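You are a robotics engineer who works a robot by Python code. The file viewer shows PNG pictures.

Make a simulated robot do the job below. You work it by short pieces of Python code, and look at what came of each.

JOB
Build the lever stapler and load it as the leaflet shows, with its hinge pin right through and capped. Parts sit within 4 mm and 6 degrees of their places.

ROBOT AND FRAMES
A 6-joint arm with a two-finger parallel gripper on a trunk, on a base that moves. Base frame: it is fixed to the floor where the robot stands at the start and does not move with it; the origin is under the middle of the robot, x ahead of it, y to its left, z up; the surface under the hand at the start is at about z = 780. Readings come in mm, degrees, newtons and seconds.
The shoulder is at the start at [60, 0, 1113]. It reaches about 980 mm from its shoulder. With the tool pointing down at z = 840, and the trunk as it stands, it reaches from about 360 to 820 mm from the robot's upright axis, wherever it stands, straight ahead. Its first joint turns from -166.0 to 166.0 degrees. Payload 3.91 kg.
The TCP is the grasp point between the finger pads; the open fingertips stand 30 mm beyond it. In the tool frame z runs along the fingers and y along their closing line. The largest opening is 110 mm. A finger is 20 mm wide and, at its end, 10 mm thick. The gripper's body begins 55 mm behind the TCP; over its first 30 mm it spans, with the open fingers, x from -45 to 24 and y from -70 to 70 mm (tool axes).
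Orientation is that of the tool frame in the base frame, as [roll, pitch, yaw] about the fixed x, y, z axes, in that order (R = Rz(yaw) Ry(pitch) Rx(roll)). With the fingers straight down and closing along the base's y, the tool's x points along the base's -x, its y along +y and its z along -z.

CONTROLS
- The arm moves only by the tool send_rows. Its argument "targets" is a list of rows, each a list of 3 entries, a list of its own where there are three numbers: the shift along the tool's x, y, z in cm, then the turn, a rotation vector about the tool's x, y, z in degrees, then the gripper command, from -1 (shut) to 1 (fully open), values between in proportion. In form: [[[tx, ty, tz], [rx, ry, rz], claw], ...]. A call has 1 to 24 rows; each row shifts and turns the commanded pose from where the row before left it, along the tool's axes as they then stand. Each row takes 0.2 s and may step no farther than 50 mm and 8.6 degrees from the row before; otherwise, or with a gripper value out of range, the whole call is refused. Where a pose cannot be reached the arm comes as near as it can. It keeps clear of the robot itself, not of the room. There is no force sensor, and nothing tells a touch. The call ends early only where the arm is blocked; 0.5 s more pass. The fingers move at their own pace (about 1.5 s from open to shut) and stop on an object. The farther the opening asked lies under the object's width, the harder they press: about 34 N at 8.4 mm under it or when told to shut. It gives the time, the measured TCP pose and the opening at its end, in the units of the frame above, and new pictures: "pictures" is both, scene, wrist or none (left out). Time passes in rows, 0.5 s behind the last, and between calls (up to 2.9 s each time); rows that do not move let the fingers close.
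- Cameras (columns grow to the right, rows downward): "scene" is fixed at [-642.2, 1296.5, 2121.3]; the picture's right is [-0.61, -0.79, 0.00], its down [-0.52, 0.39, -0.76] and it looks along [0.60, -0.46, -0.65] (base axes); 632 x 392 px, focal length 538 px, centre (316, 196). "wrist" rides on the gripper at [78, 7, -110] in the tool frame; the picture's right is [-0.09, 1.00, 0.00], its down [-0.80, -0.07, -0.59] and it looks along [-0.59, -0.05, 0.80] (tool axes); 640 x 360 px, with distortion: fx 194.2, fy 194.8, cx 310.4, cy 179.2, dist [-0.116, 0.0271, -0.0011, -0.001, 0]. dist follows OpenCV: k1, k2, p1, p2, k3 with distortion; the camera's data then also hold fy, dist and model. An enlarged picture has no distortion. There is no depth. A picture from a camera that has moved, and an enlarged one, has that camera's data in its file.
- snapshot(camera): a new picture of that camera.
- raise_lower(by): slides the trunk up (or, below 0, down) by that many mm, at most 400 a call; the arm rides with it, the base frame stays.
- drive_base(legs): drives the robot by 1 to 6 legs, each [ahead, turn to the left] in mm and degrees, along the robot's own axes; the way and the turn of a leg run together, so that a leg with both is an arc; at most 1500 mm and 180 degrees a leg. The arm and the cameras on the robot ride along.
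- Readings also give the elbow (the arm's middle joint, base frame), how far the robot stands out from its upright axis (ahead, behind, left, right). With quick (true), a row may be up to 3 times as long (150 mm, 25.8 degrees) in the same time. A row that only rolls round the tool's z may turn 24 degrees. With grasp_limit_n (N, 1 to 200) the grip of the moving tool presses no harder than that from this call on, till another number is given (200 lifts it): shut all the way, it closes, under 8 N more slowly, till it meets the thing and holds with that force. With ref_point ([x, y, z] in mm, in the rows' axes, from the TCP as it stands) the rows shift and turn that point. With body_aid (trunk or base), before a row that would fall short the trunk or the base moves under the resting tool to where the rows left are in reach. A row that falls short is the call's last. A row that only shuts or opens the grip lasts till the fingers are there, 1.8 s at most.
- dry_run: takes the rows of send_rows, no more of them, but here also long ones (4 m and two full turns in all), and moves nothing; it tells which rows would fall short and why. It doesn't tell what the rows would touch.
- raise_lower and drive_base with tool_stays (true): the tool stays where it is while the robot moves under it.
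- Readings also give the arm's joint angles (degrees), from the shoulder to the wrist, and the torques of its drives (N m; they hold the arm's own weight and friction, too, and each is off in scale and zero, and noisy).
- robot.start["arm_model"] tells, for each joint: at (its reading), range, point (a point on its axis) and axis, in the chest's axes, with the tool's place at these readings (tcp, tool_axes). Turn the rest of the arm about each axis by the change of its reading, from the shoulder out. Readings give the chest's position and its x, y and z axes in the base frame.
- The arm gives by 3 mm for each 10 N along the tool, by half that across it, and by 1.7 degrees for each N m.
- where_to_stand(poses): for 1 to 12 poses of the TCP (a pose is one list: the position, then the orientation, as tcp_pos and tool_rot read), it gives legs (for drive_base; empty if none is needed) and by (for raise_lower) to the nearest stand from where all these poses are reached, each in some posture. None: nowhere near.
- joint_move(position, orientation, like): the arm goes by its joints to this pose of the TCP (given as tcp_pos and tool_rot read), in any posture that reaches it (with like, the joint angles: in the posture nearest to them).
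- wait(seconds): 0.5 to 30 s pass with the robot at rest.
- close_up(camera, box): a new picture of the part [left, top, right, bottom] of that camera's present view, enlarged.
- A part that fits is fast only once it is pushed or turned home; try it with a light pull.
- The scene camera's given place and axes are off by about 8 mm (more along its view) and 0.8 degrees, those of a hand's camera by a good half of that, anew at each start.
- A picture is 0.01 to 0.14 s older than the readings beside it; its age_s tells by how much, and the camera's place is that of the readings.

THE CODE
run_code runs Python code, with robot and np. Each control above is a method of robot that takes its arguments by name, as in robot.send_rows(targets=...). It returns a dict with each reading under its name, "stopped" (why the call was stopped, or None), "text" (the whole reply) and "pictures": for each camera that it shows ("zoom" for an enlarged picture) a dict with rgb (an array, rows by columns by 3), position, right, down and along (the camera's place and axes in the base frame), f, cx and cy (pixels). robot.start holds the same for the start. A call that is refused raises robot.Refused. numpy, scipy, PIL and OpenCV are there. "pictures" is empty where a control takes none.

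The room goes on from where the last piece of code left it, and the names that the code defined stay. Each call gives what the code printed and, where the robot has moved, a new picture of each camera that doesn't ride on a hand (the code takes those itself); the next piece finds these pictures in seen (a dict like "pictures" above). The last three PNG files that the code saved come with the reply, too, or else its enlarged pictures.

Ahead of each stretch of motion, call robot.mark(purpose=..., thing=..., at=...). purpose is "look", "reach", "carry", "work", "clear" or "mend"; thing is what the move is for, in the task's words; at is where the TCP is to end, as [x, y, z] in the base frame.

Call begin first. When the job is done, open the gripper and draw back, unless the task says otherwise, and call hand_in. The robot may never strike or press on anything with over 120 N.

Request:
begin()

```text
The code runs in /workdir/runs/start0.
t: 0.0
tcp_pos: [461.9, -173.4, 1055.5]
tool_rot: [180.0, 0.0, -180.0]
gripper_width: 110.1
joint angles: [23.4, 15.7, 0.0, 117.8, 0.0, 46.5, -23.4]
joint torques: [0.71, -13.42, -0.44, -6.76, -0.08, 0.03, -0.17]
elbow: [192.3, -60.4, 1489.2]
trunk travel left (down, up): [-538.0, 72.0]
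robot x, y, heading: [0.8, 0.4, -0.1]
stands out: [520.0, 260.0, 266.0, 263.0]
chest position: [-0.3, 0.6, 1112.5]
chest axes: [[1.0, 0.0, -0.0001], [0.0, 1.0, 0.0], [0.0001, 0.0, 1.0]]
at 0 s; pictures: scene
```

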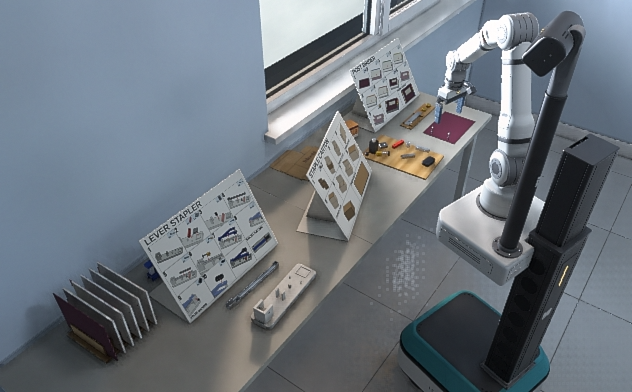

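```python
print(robot.start.keys())
print(robot.start['arm_model'])
print(robot.start['text'])
from PIL import Image
def save(p,name):
    Image.fromarray(p['rgb']).save(name)
r=robot.close_up(camera='scene',box=[130,160,290,330])
print(r['text'])
z=r['pictures']['zoom']; print({k:v for k,v in z.items() if k!='rgb'}, z['rgb'].shape)
save(z,'a.png')
r=robot.close_up(camera='scene',box=[210,245,330,340])
save(r['pictures']['zoom'],'b.png')
r=robot.close_up(camera='scene',box=[340,90,490,190])
save(r['pictures']['zoom'],'c.png')
```

```text
dict_keys(['stopped', 'text', 't', 'tcp_pos', 'tool_rot', 'gripper_width', 'joint angles', 'joint torques', 'elbow', 'trunk travel left (down, up)', 'robot x, y, heading', 'stands out', 'chest position', 'chest axes', 'pictures', 'arm_model'])
{'at': [23.44, 15.72, 0.0, 117.78, 0.0, 46.49, -23.44], 'range': [[-164.0, 164.0], [-84.0, 118.0], [0.0, 0.0], [2.0, 147.0], [-164.0, 164.0], [-115.0, 115.0], [-172.0, 172.0]], 'point': [[59.9, 0.0, -159.8], [59.9, 0.0, 0.2], [89.7, -12.9, 115.7], [192.7, -57.6, 375.0], [295.4, -102.1, 320.9], [462.8, -174.7, 147.7], [462.8, -174.7, 77.7]], 'axis': [[0.0001, 0.0, -1.0], [0.3978, 0.9175, 0.0], [0.0, 0.0, 0.0], [0.3978, 0.9175, 0.0], [0.6655, -0.2885, -0.6883], [0.3978, 0.9175, 0.0], [0.0001, 0.0, -1.0]], 'slides': [False, False, False, False, False, False, False], 'tcp': [462.8, -174.7, -57.3], 'tool_axes': [[-1.0, 0.0, -0.0001], [0.0, 1.0, 0.0], [0.0001, 0.0, -1.0]]}
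t: 0.0
tcp_pos: [461.9, -173.4, 1055.5]
tool_rot: [180.0, 0.0, -180.0]
gripper_width: 110.1
joint angles: [23.4, 15.7, 0.0, 117.8, 0.0, 46.5, -23.4]
joint torques: [0.71, -13.42, -0.44, -6.76, -0.08, 0.03, -0.17]
elbow: [192.3, -60.4, 1489.2]
trunk travel left (down, up): [-538.0, 72.0]
robot x, y, heading: [0.8, 0.4, -0.1]
stands out: [520.0, 260.0, 266.0, 263.0]
chest position: [-0.3, 0.6, 1112.5]
chest axes: [[1.0, 0.0, -0.0001], [0.0, 1.0, 0.0], [0.0001, 0.0, 1.0]]
2.31 times; it has an f, cx and cy of its own
{'position': array([-642.2, 1296.5, 2121.3]), 'right': array([-0.6072, -0.7946,  0.    ]), 'down': array([-0.5154,  0.3939, -0.7611]), 'along': array([ 0.6047, -0.4621, -0.6487]), 'f': 1241.7, 'cx': 560.4, 'cy': 83.0, 'age_s': 0.107} (392, 632, 3)
at 0 s; pictures: a.png, b.png, c.png
```

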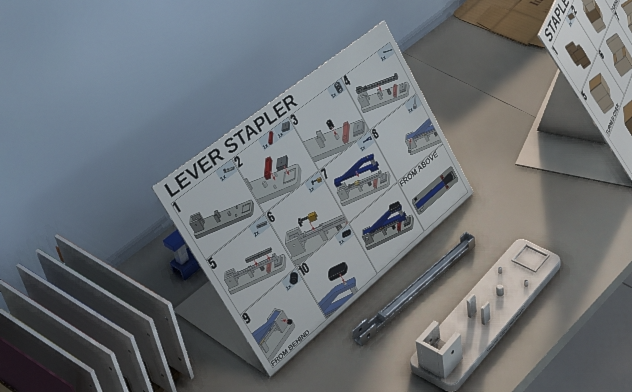

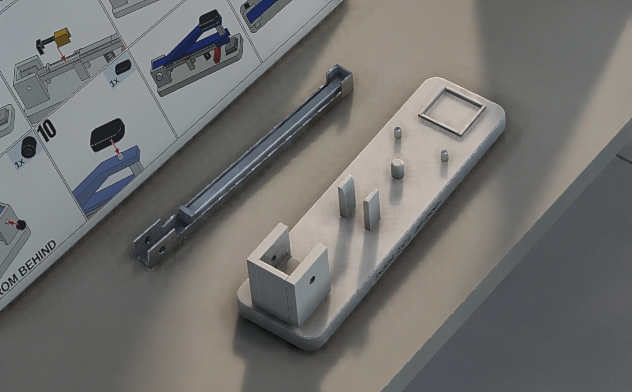

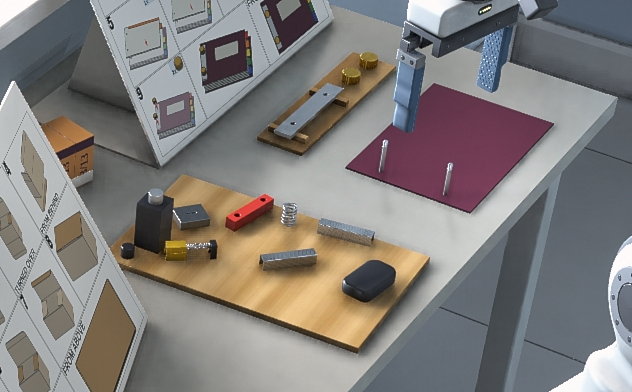

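```python
def cu(cam,box,name=None):
    r=robot.close_up(camera=cam,box=box)
    z=r['pictures']['zoom']
    if name: save(z,name)
    return z
import cv2
S0=robot.start['pictures']['scene']
zs=[]
for i,b in enumerate([[135,205,240,270],[190,165,295,230],[150,260,255,325],[190,215,295,280]]):
    zs.append(cu('scene',b))
def mosaic(zs,name,cols=2,s=1):
    ims=[cv2.resize(z['rgb'] if isinstance(z,dict) else z,None,fx=s,fy=s,interpolation=cv2.INTER_CUBIC) for z in zs]
    while len(ims)%cols: ims.append(np.zeros_like(ims[0]))
    Image.fromarray(np.vstack([np.hstack(ims[i:i+cols]) for i in range(0,len(ims),cols)])).save(name)
mosaic(zs[:2],'a.png',1,2)
mosaic(zs[2:],'b.png',1,2)
```

```text
at 0 s; pictures: a.png, b.png
```

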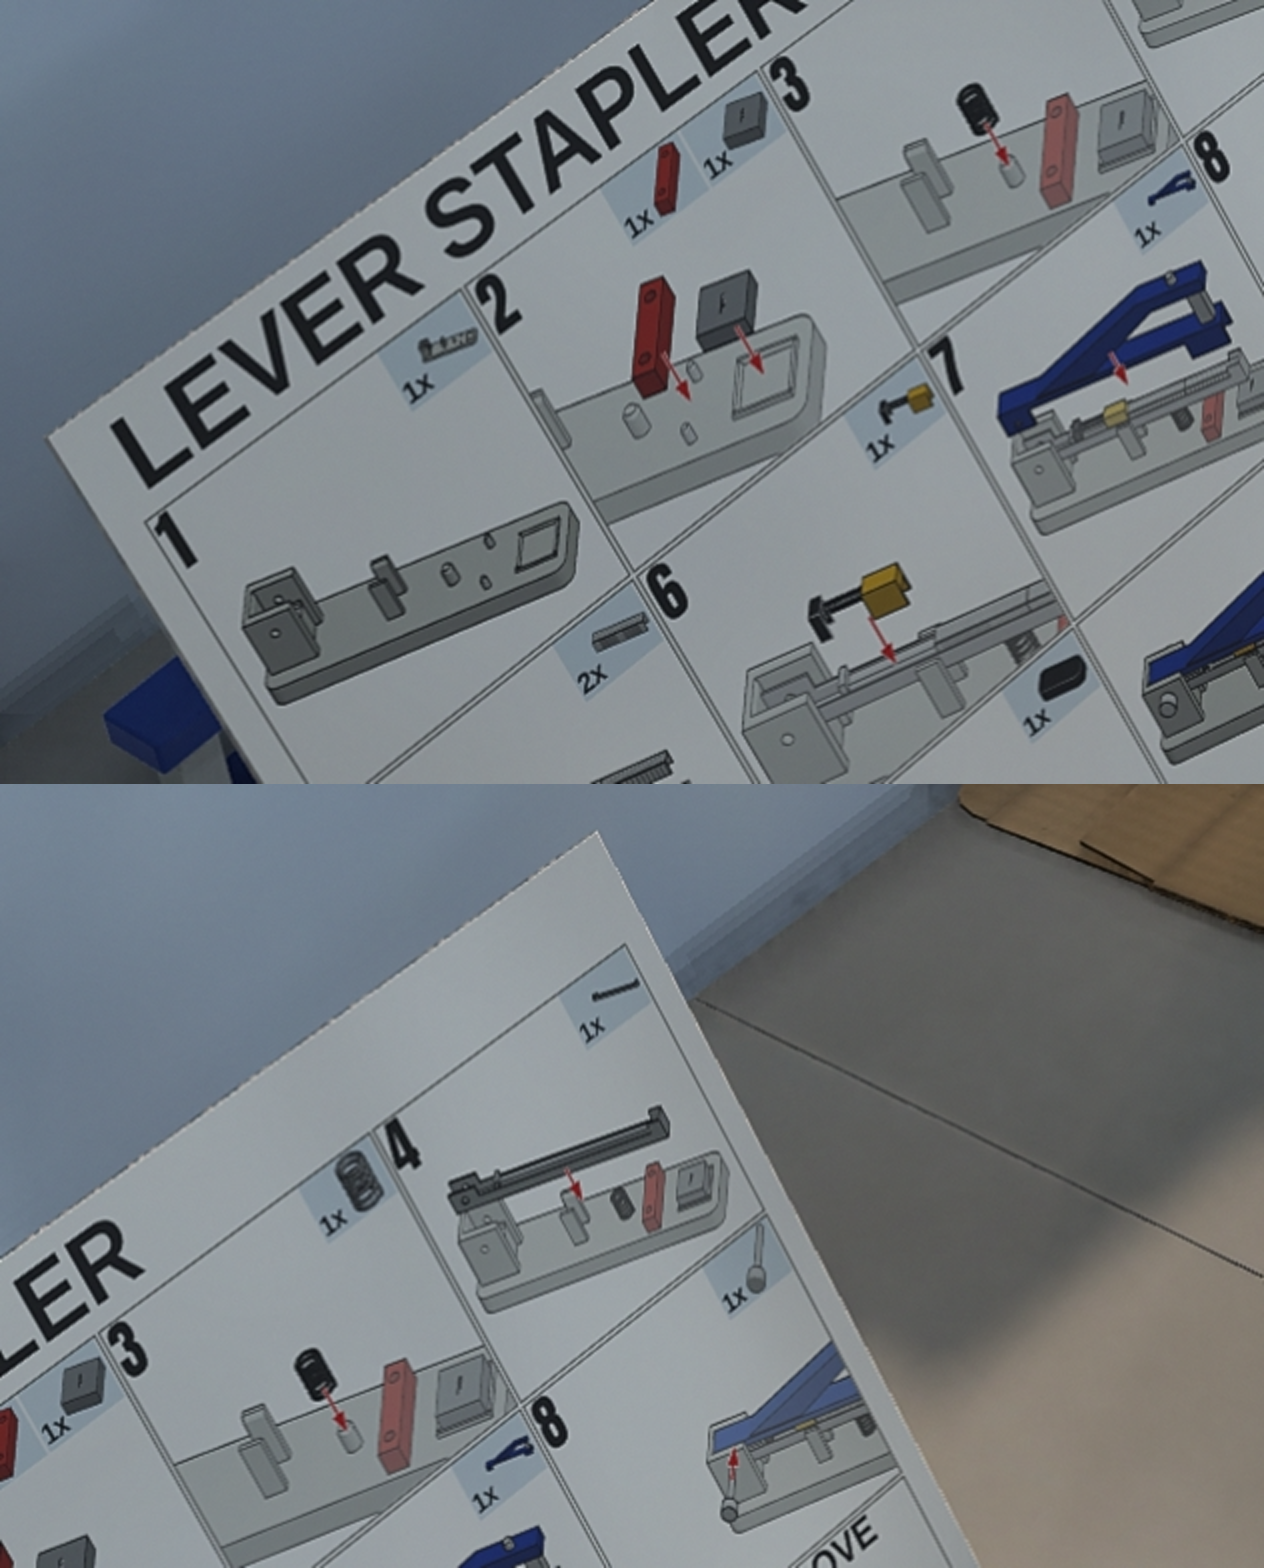

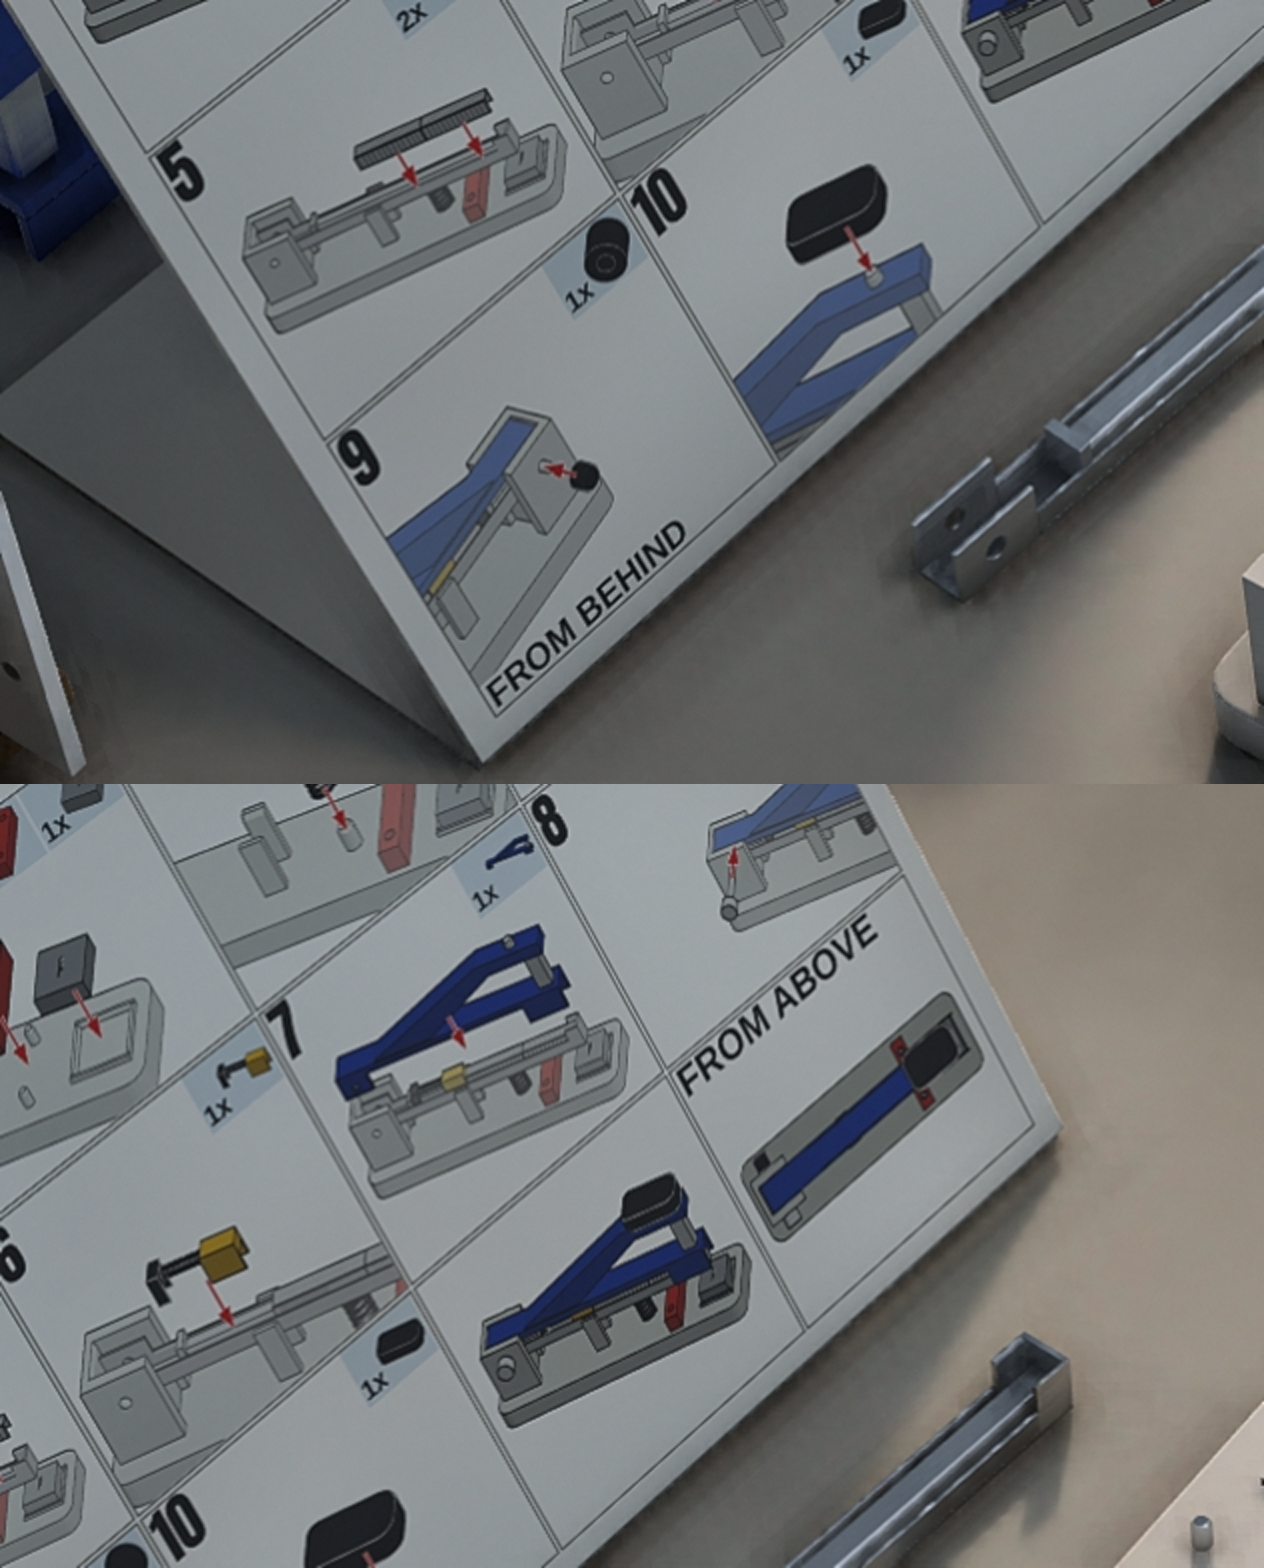

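```python
def ray(p,u,v):
    d=p['right']*(u-p['cx'])/p['f']+p['down']*(v-p['cy'])/p['f']+p['along']
    return d/np.linalg.norm(d)
def onz(p,u,v,z):
    d=ray(p,u,v); o=np.array(p['position']); return o+d*(z-o[2])/d[2]
def proj(p,X):
    X=np.atleast_2d(X)-p['position']
    a=X@p['along']
    return np.stack([p['cx']+p['f']*(X@p['right'])/a,p['cy']+p['f']*(X@p['down'])/a],1)
def bigpic(cam,box,tw=104,th=64):
    # tiles at 6x into one big picture
    l,t,r_,b=box; s=6
    W=int((r_-l)*s);H=int((b-t)*s)
    out=np.zeros((H,W,3),np.uint8)
    P0=S0
    big=dict(P0); big['f']=P0['f']*s; big['cx']=(P0['cx']-l)*s; big['cy']=(P0['cy']-t)*s
    y=t
    while y<b:
        x=l
        while x<r_:
            x0=min(x,632-tw);y0=min(y,392-th)
            z=cu(cam,[x0,y0,x0+tw,y0+th])
            k=big['f']/z['f']
            M=np.array([[k,0,big['cx']-k*z['cx']],[0,k,big['cy']-k*z['cy']]])
            w=cv2.warpAffine(z['rgb'],M,(W,H),flags=cv2.INTER_CUBIC)
            m=cv2.warpAffine(np.ones(z['rgb'].shape[:2],np.uint8),M,(W,H),flags=cv2.INTER_NEAREST)
            m=cv2.erode(m,np.ones((3,3),np.uint8))
            out[m>0]=w[m>0]
            x+=tw-2
        y+=th-2
    big['rgb']=out
    return big
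L=bigpic('scene',[130,160,290,330])
print(L['rgb'].shape)
# corners in first zoom picture
z1={'f':1241.7,'cx':560.4,'cy':83.0}
cs=np.array([[152,186],[384,20],[473,196],[270,376]],float)
c2=np.stack([(cs[:,0]-z1['cx'])/z1['f']*L['f']+L['cx'],(cs[:,1]-z1['cy'])/z1['f']*L['f']+L['cy']],1)
Hh=cv2.getPerspectiveTransform(c2.astype(np.float32),np.array([[0,0],[2000,0],[2000,1500],[0,1500]],np.float32))
w=cv2.warpPerspective(L['rgb'],Hh,(2000,1500),flags=cv2.INTER_CUBIC)
w=np.clip(w.astype(float)*1.7,0,255).astype(np.uint8)
Image.fromarray(w).save('a.png')
leaf=w
```

```text
(1020, 960, 3)
at 0 s; pictures: a.png
```

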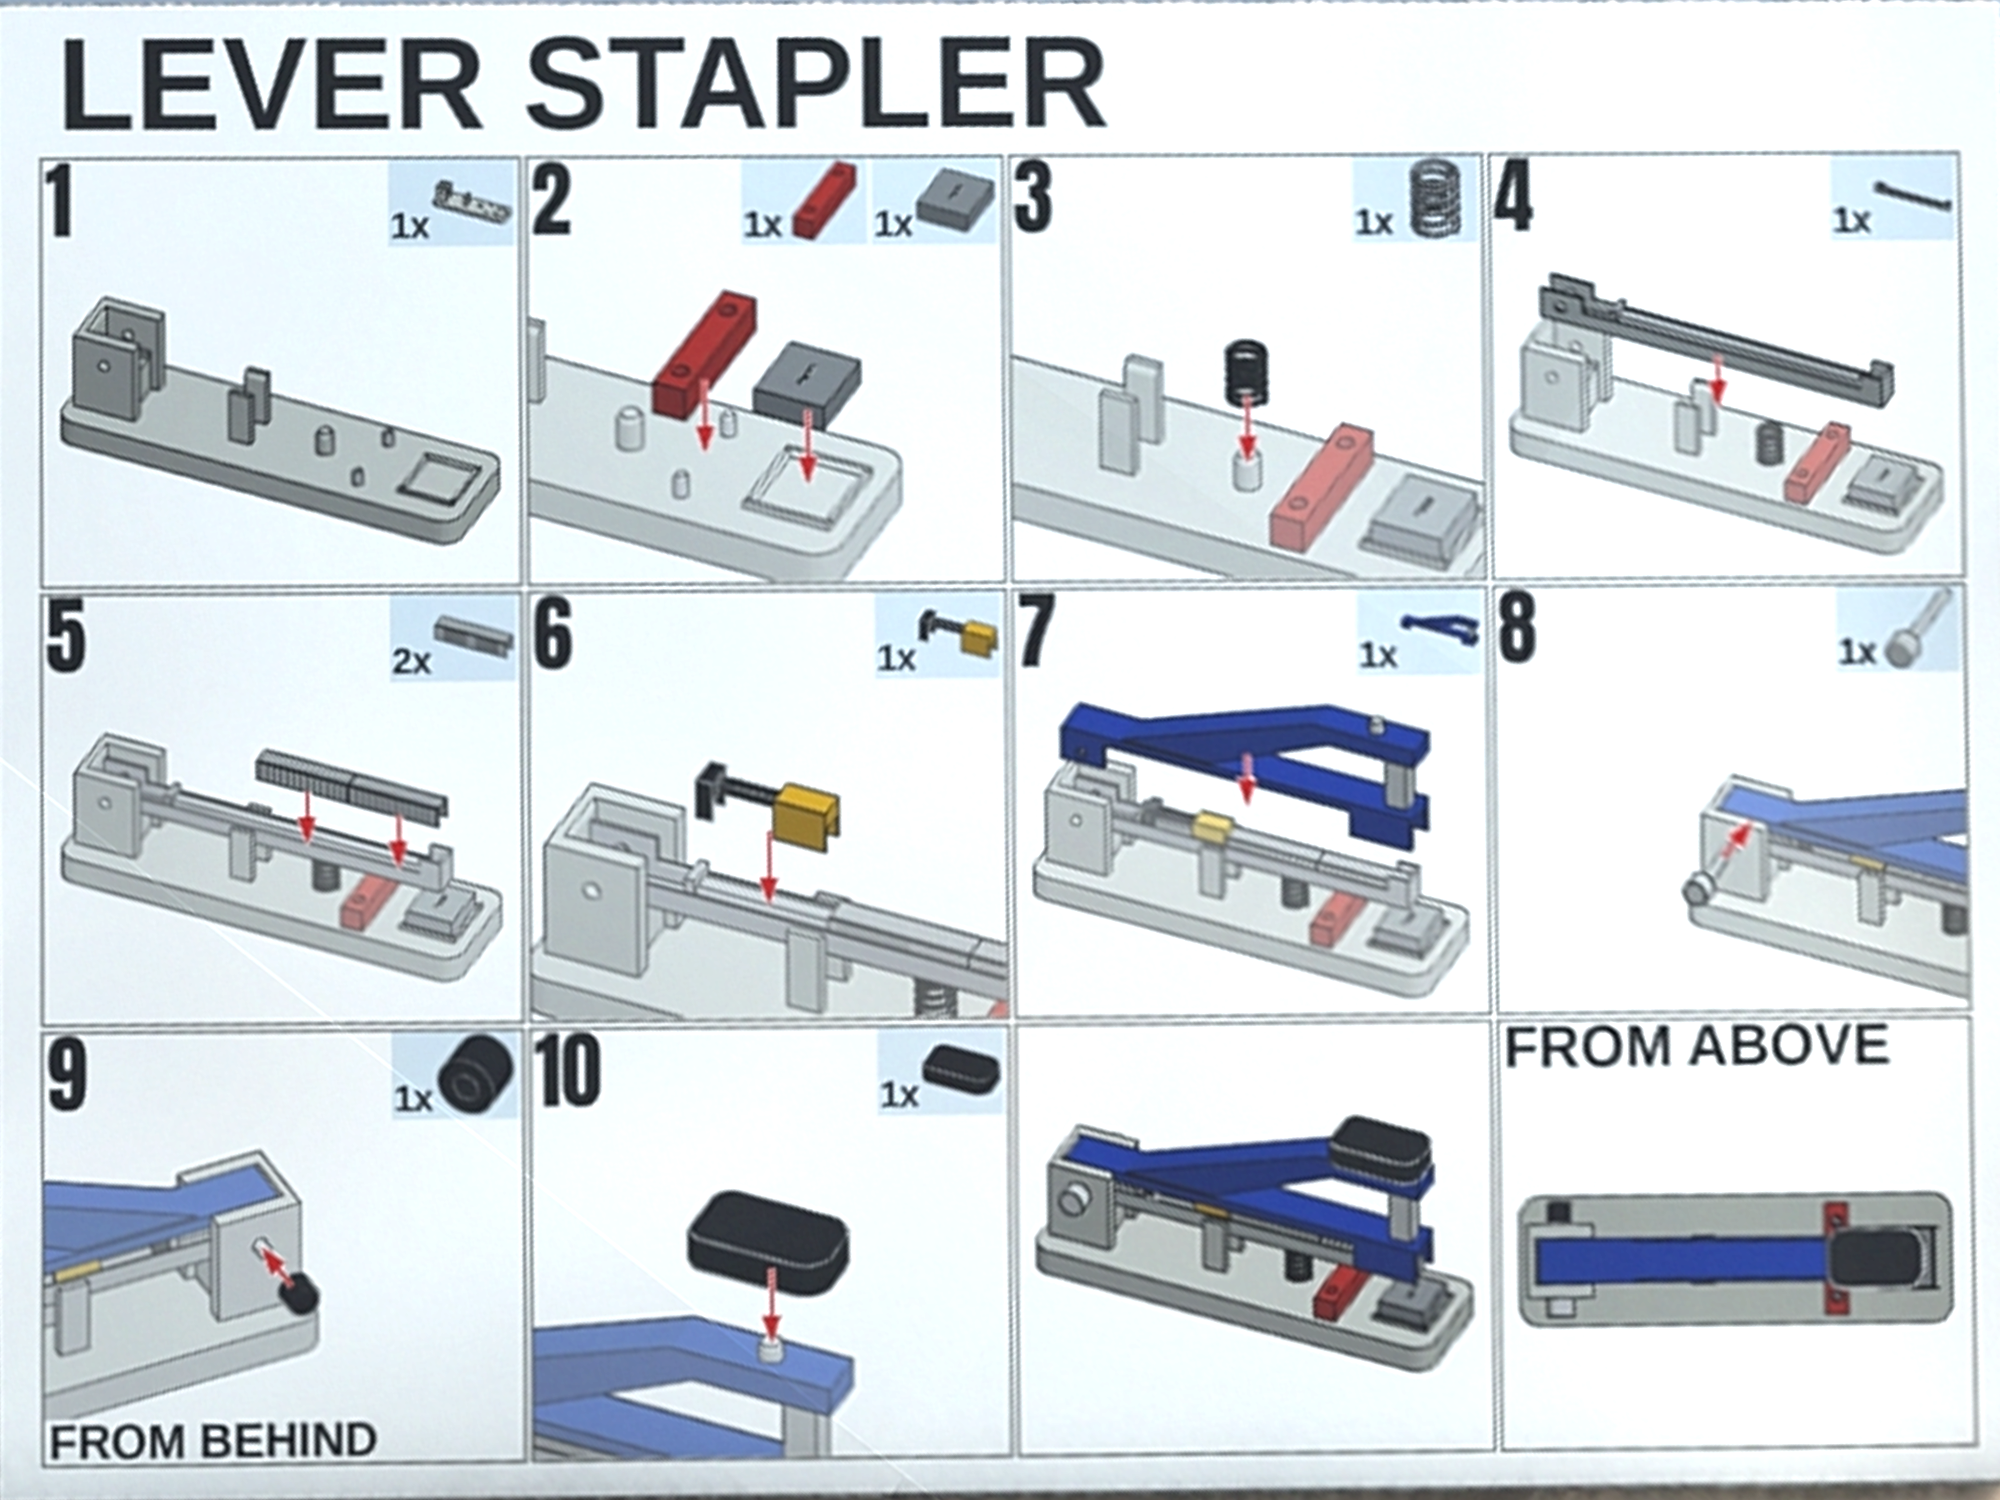

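```python
T=bigpic('scene',[40,30,500,380])
Image.fromarray(T['rgb']).save('a.png')
z=cu('scene',[355,125,455,187]); ZB=z
Image.fromarray(cv2.resize(z['rgb'],None,fx=3,fy=3,interpolation=cv2.INTER_CUBIC)).save('b.png')
z=cu('scene',[220,256,325,335]); ZA=z
Image.fromarray(cv2.resize(z['rgb'],None,fx=3,fy=3,interpolation=cv2.INTER_CUBIC)).save('c.png')
```

```text
at 0 s; pictures: b.png, c.png
```

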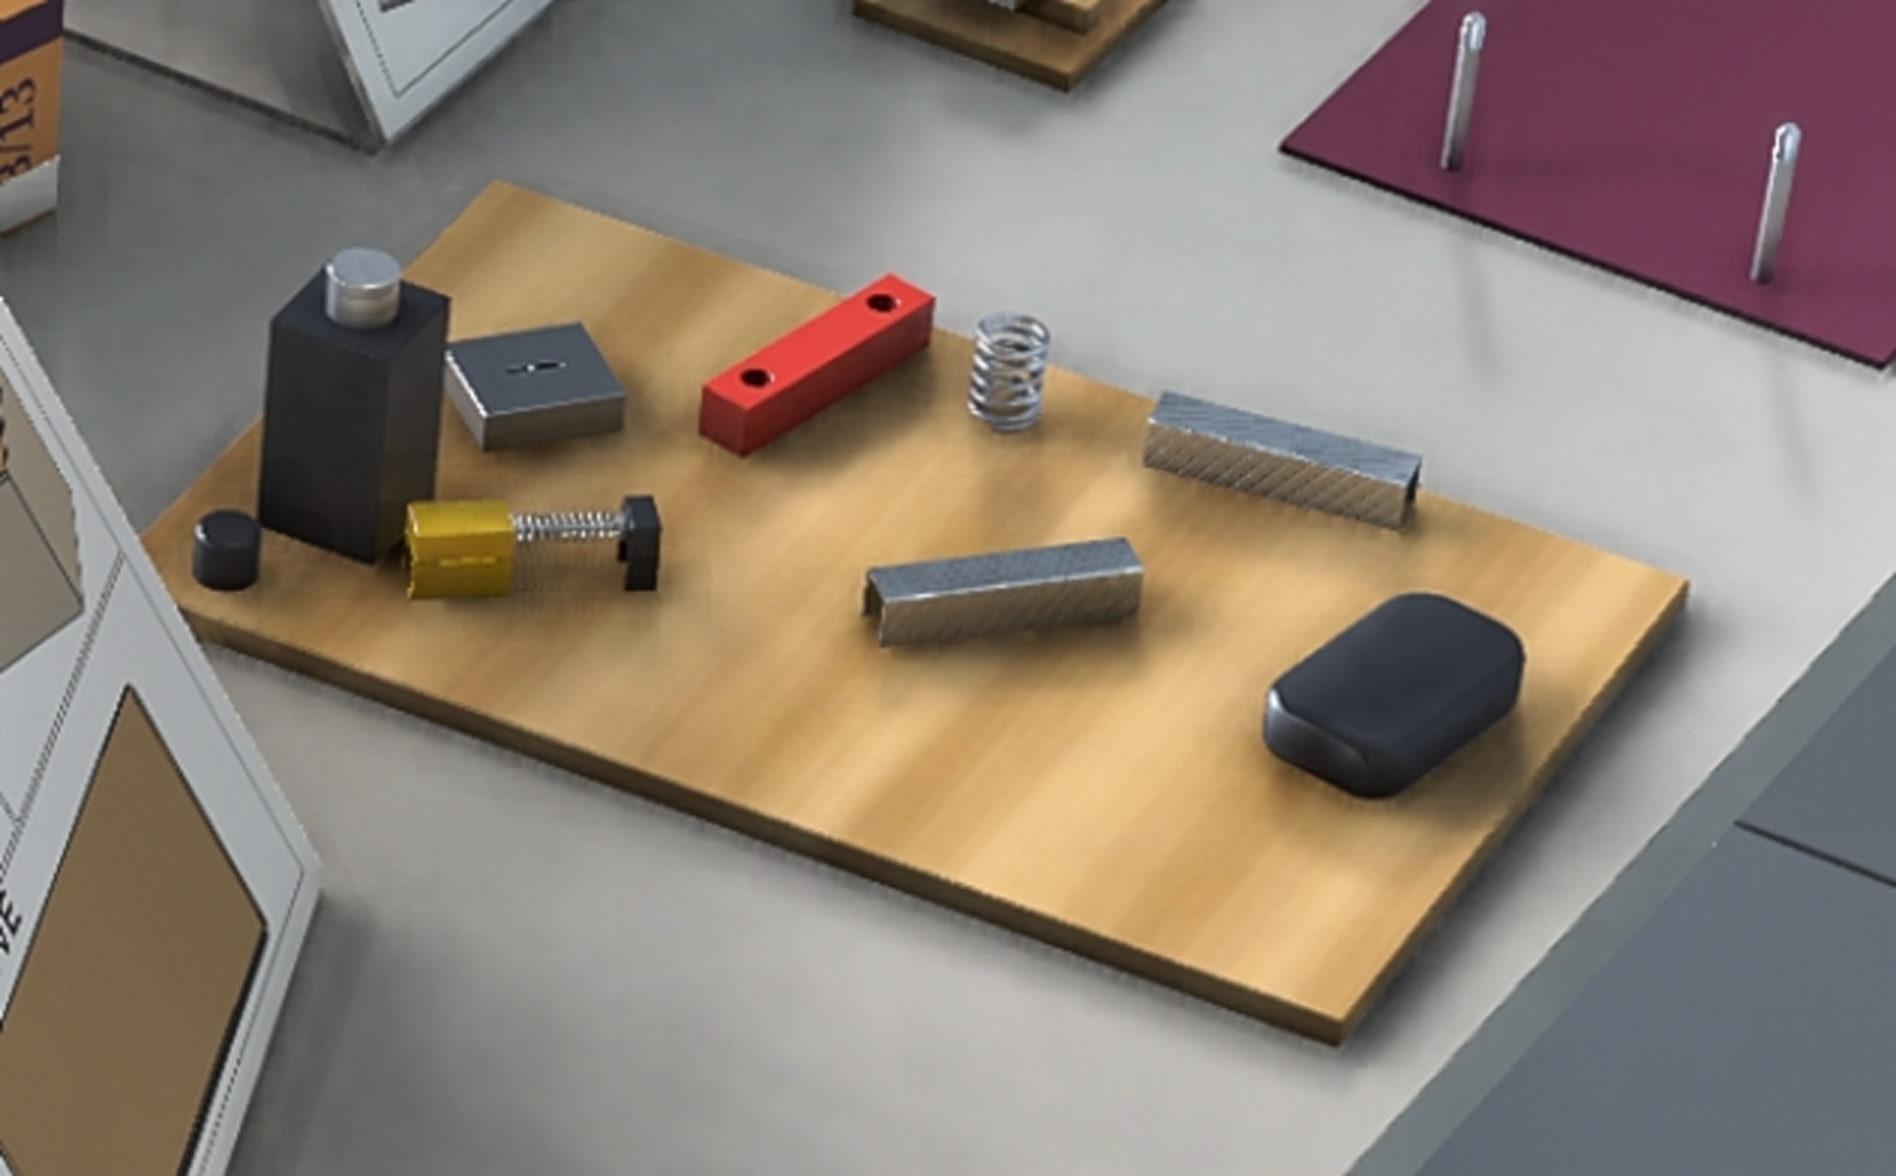

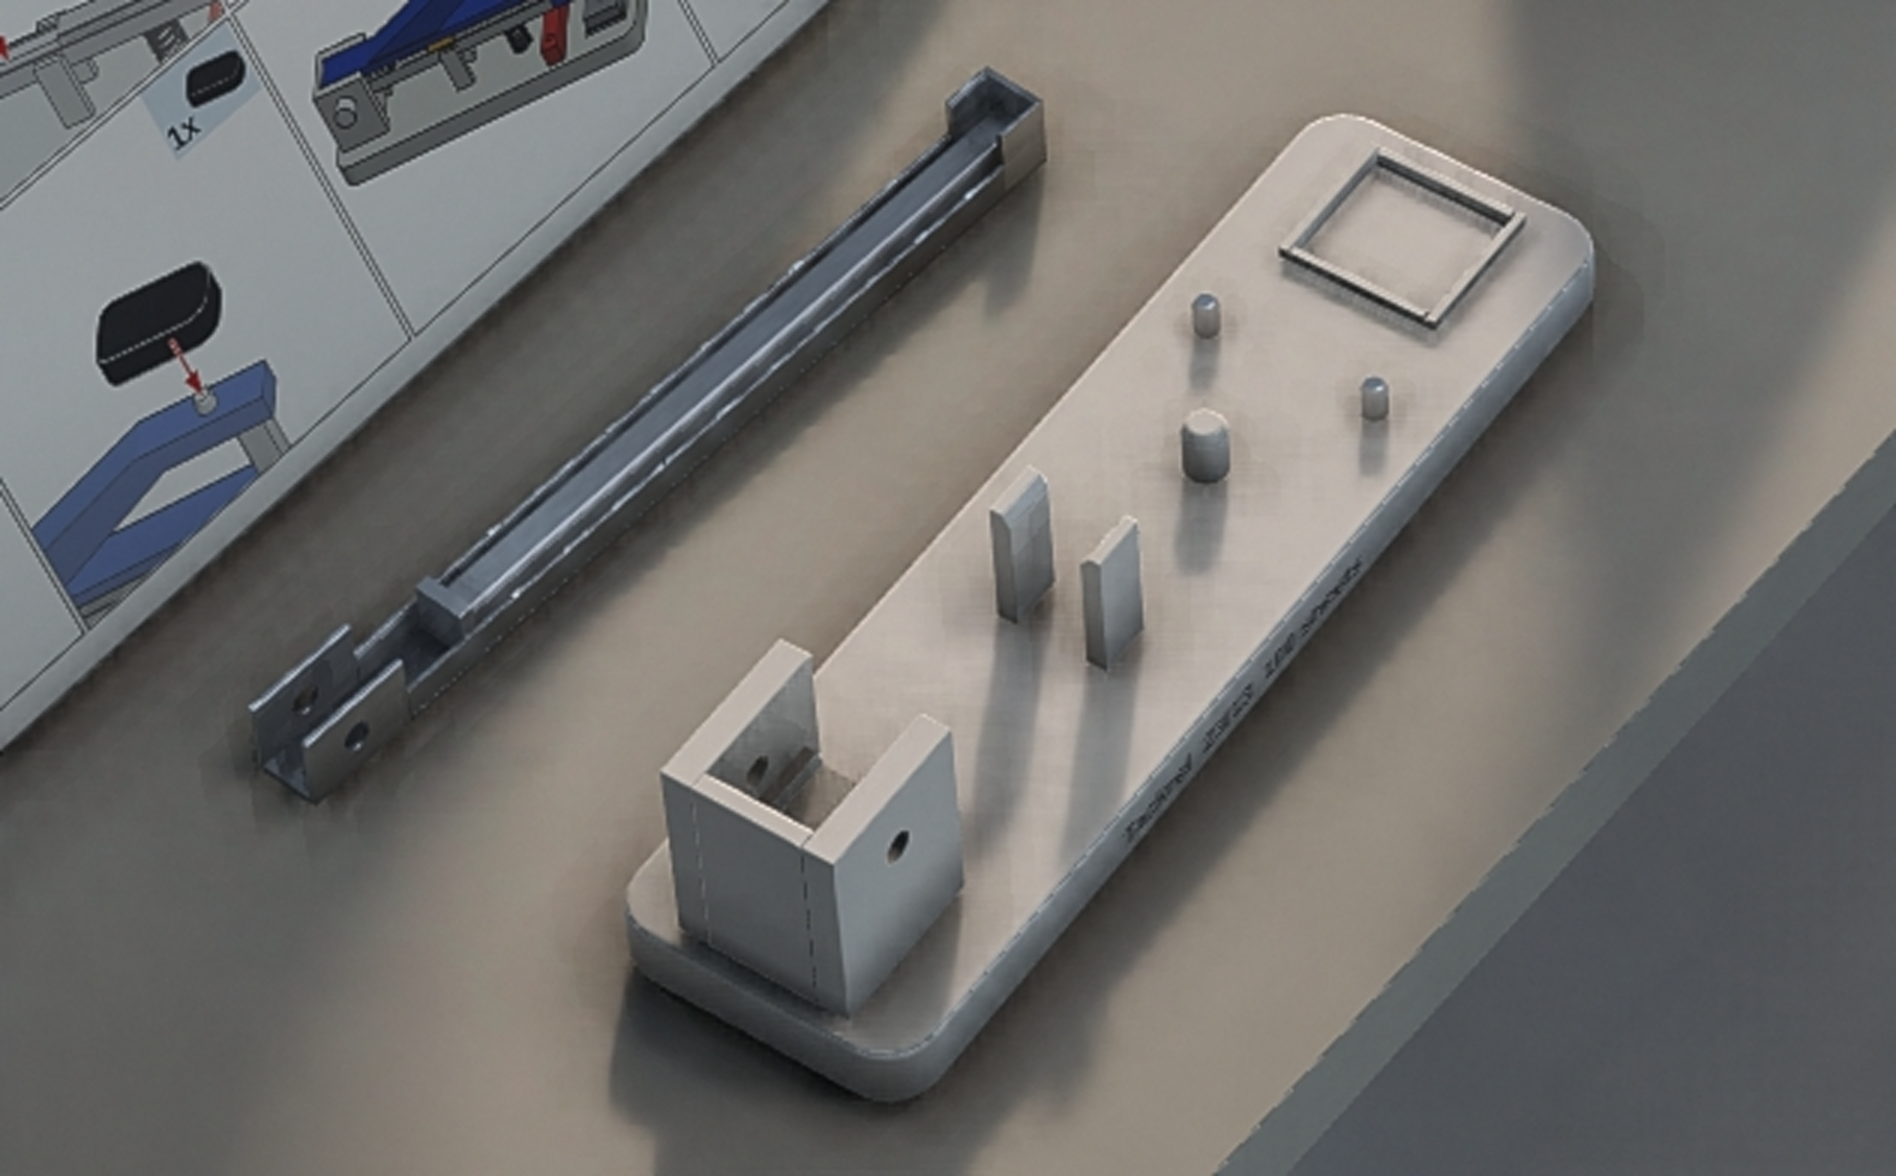

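View /workdir/runs/start0/a.png

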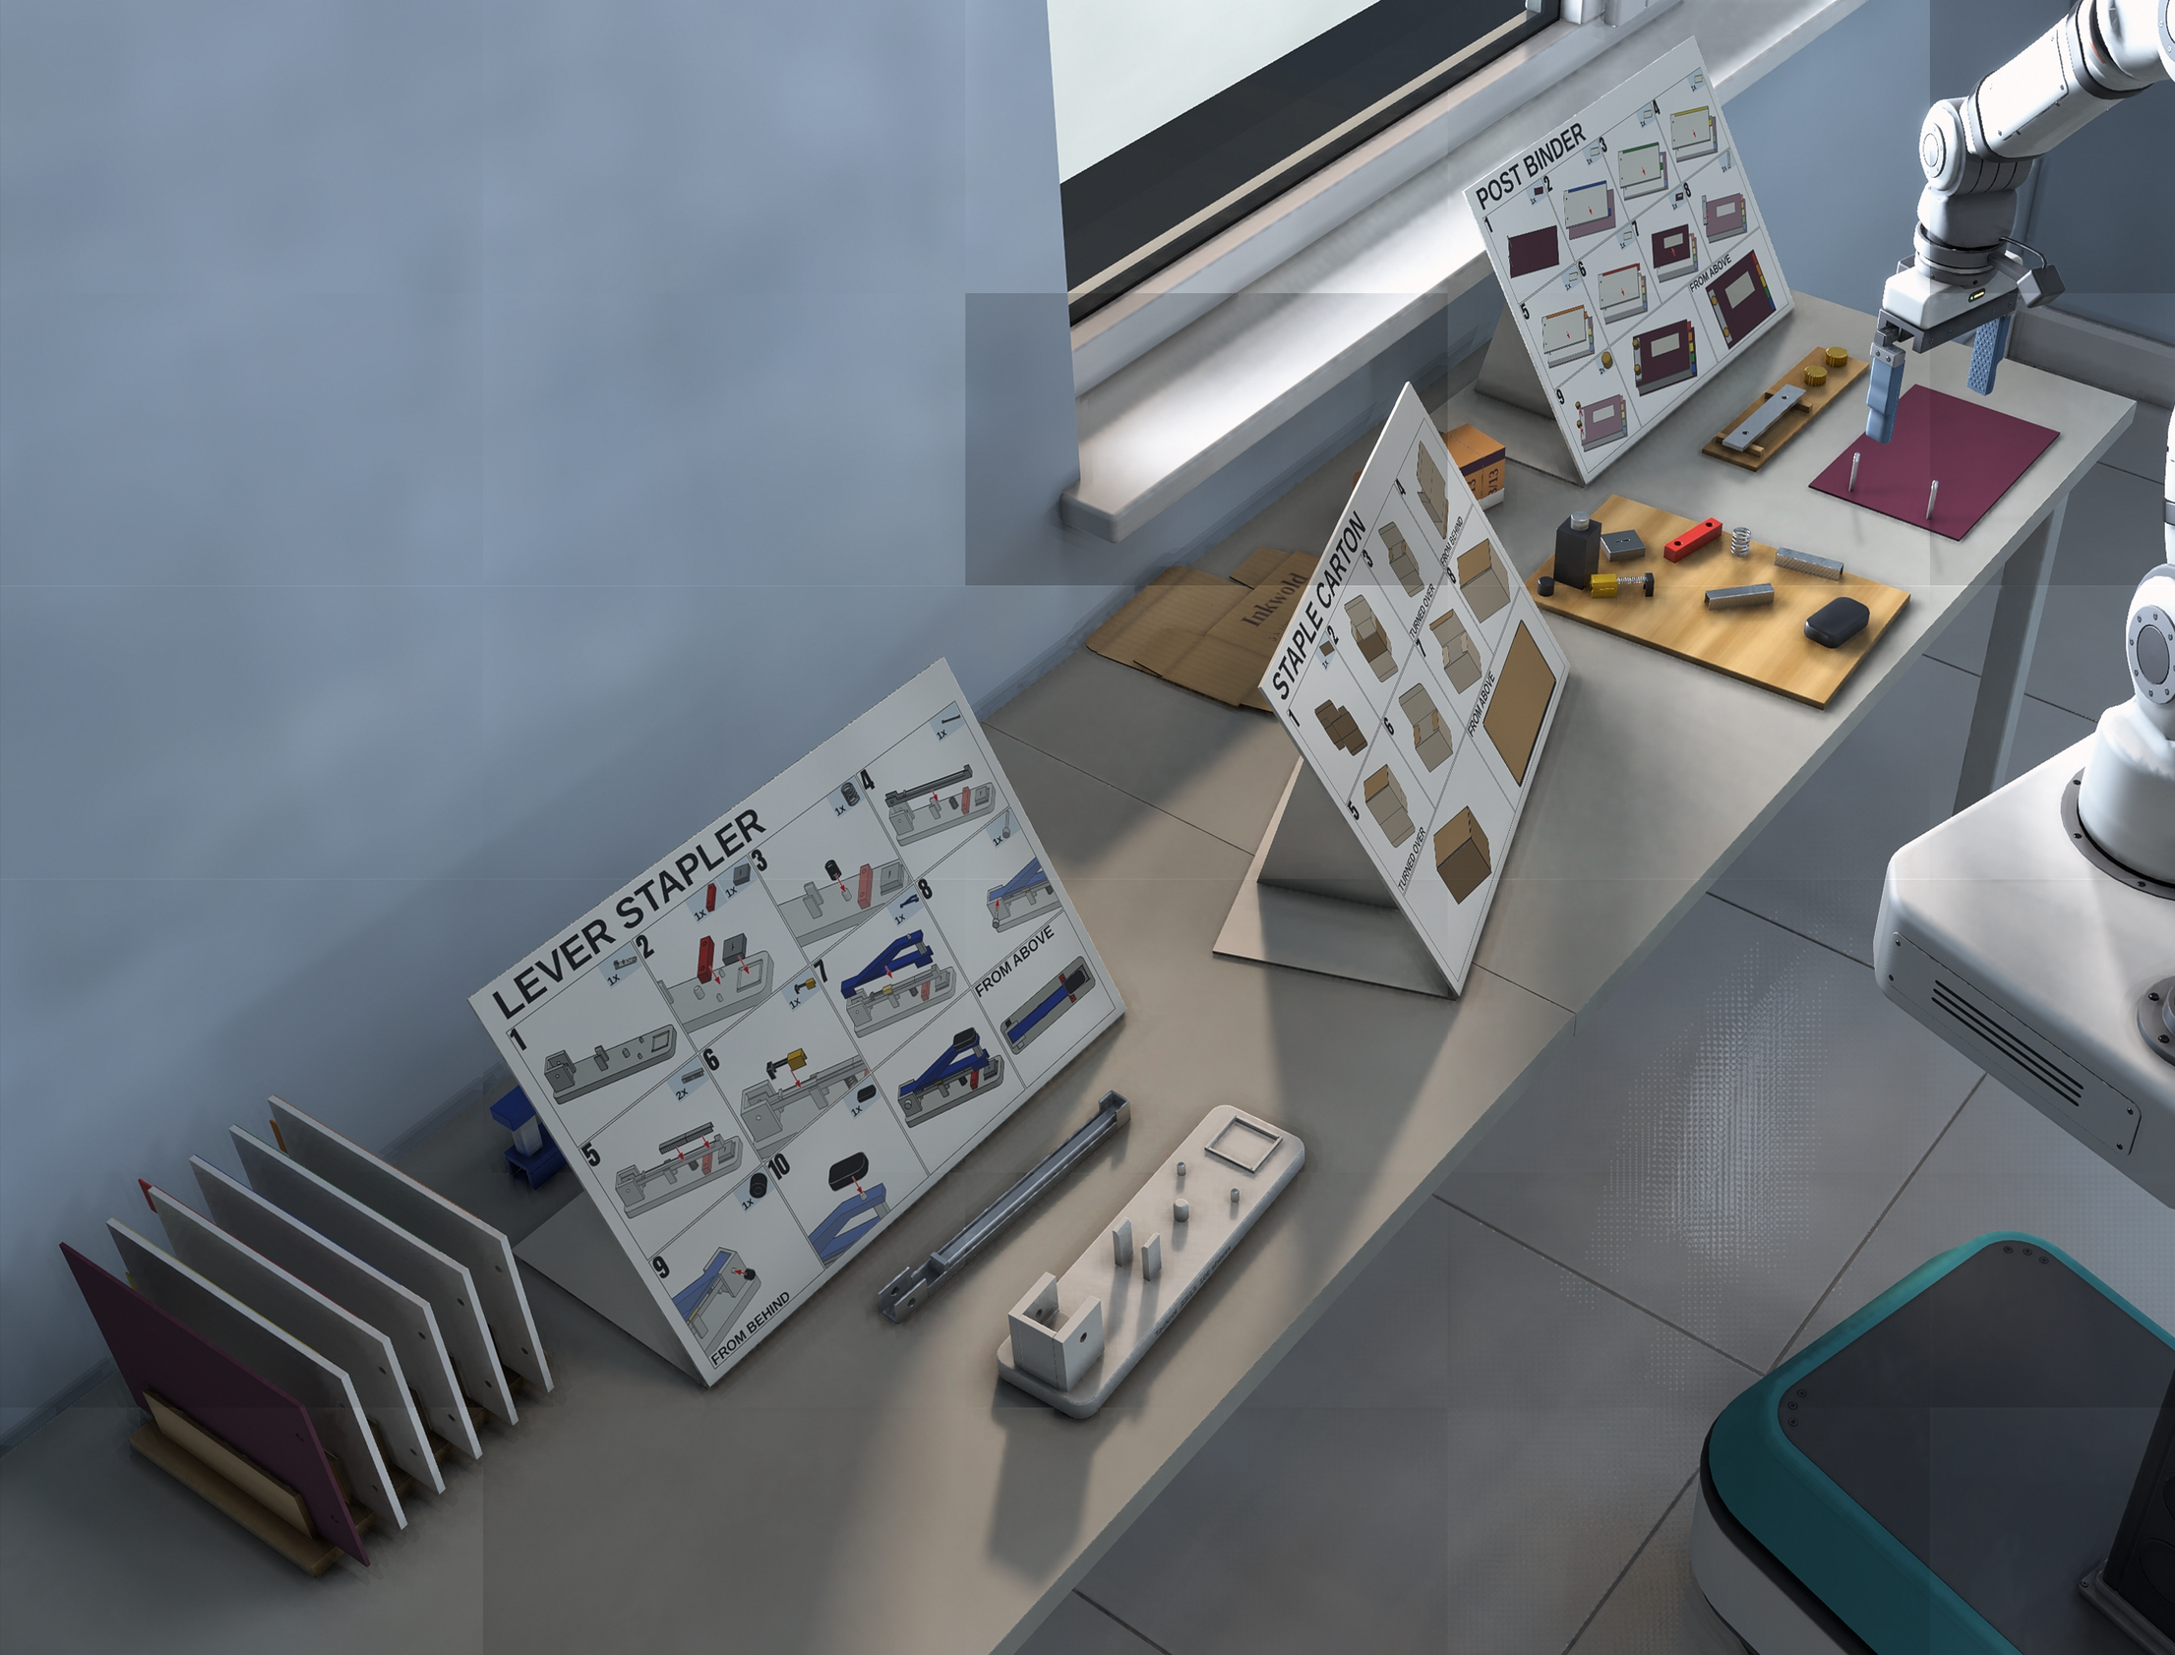

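```python
np.set_printoptions(precision=1,suppress=True,linewidth=160)
def t(u,v,z=780): return onz(T,u*1.25,v*1.25,z)
for n,(u,v,z) in dict(edge1=(1003,1679,780),edge2=(1600,1028,780),edge3=(2168,410,780),
  back1=(0,1480,780),back2=(1000,735,780),back3=(1500,370,780),
  leafBL=(720,1408,780),leafBR=(1142,1030,780),leafback=(522,1272,780),
  cartBL=(1480,1013,780),cartBR=(1595,680,780),cartback=(1232,968,780),
  postBL=(1608,490,780),postBR=(1822,315,780),postback=(1497,398,780),
  board1=(1640,503,788),board2=(1940,603,788),board3=(1853,712,788),board4=(1548,590,788),
  lever=(535,1205,780),rack=(325,1598,780),rack2=(560,1410,780)).items():
    print(n,t(u,v,z))
def tb(u,v,z): return onz(ZB,u/3,v/3,z)
def ta(u,v,z): return onz(ZA,u/3,v/3,z)
print('base',ta(885,1100,780),ta(1590,290,780),ta(635,965,780))
print('mag',ta(315,800,780),ta(1045,160,780))
for n,(u,v) in dict(cap=(226,570),holder=(372,562),anvil=(485,448),anvil2=(622,430),red=(743,455),red2=(932,338),spring=(1005,412),st1=(1145,465),st1b=(1402,525),st2=(882,643),st2b=(1140,612),push=(412,597),push2=(655,590),pad=(1375,797)).items():
    print(n,tb(u,v,788))
# heights of leaflets: top corner along vertical-ish plane
for nm,(a,b,c,d) in dict(lever=((720,1408),(1142,1030),(475,1015),(960,668)),cart=((1480,1013),(1595,680),(1278,697),(1430,388)),post=((1608,490),(1822,315),(1485,193),(1718,37))).items():
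    A=t(*a);B=t(*b);e=(B-A)/np.linalg.norm(B-A)
    for P,q in((A,c),(B,d)):
        dd=ray(T,q[0]*1.25,q[1]*1.25);o=T['position']
        s=((P-o)@e)/(dd@e); print(nm,o+s*dd)
z=cu('scene',[130,245,175,290]); Image.fromarray(cv2.resize(np.clip(z['rgb']*2.0,0,255).astype(np.uint8),None,fx=2,fy=2,interpolation=cv2.INTER_CUBIC)).save('a.png')
r=robot.snapshot(camera='wrist'); W0=r['pictures']['wrist']; print({k:v for k,v in W0.items() if k!='rgb'})
Image.fromarray(cv2.resize(W0['rgb'],None,fx=2,fy=2,interpolation=cv2.INTER_CUBIC)).save('b.png')
```

```text
edge1 [102.5 958.8 780. ]
edge2 [282.1 339.4 780. ]
edge3 [ 571.  -660.4  780. ]
back1 [ 588.3 1374.3  780. ]
back2 [832.7 505.8 780. ]
back3 [1021.2 -193.5  780. ]
leafBL [ 369.3 1000.2  780. ]
leafBR [481.8 604.  780. ]
leafback [ 545.9 1053.5  780. ]
cartBL [346.6 398.6 780. ]
cartBR [590.4  67.3 780. ]
cartback [494.3 514.7 780. ]
postBL [ 797.6 -135.   780. ]
postBR [ 903.2 -525.2  780. ]
postback [ 983.1 -157.2  780. ]
board1 [ 755.2 -135.4  788. ]
board2 [ 481.9 -237.6  788. ]
board3 [421.3 -66.  788. ]
board4 [704.   21.2 788. ]
lever [ 594.3 1022.4  780. ]
rack [ 388.6 1247.   780. ]
rack2 [ 428.7 1080.5  780. ]
base [206.8 826.3 780. ] [290.2 585.5 780. ] [264.8 848.5 780. ]
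mag [340.1 878.9 780. ] [394.5 659.1 780. ]
cap [681.3  16.5 788. ]
holder [663.9 -11.1 788. ]
anvil [680.8 -60.5 788. ]
anvil2 [667.2 -89.7 788. ]
red [ 643.7 -104.6  788. ]
red2 [ 650.8 -170.6  788. ]
spring [ 619.9 -163.1  788. ]
st1 [ 586.2 -173.5  788. ]
st1b [ 535.3 -202.4  788. ]
st2 [573.7 -79.6 788. ]
st2b [ 547.5 -132.8  788. ]
push [648.8  -9.3 788. ]
push2 [618.2 -53.7 788. ]
pad [ 469.4 -124.8  788. ]
lever [ 514.9 1041.6 1037. ]
lever [ 622.3  643.9 1042.8]
cart [ 468.   487.9 1039.6]
cart [ 712.   156.8 1039.7]
post [ 943.7  -95.4 1034.9]
post [1050.6 -485.3 1037.6]
{'position': array([ 385.7, -167.6, 1166. ]), 'right': array([0.1, 1. , 0. ]), 'down': array([ 0.8, -0.1,  0.6]), 'along': array([ 0.6, -0.1, -0.8]), 'f': 194.2, 'cx': 310.4, 'cy': 179.2, 'fy': 194.8, 'dist': array([-0.1,  0. , -0. , -0. ,  0. ]), 'model': 'radial', 'age_s': 0.11}
at 0 s; pictures: a.png, b.png
```

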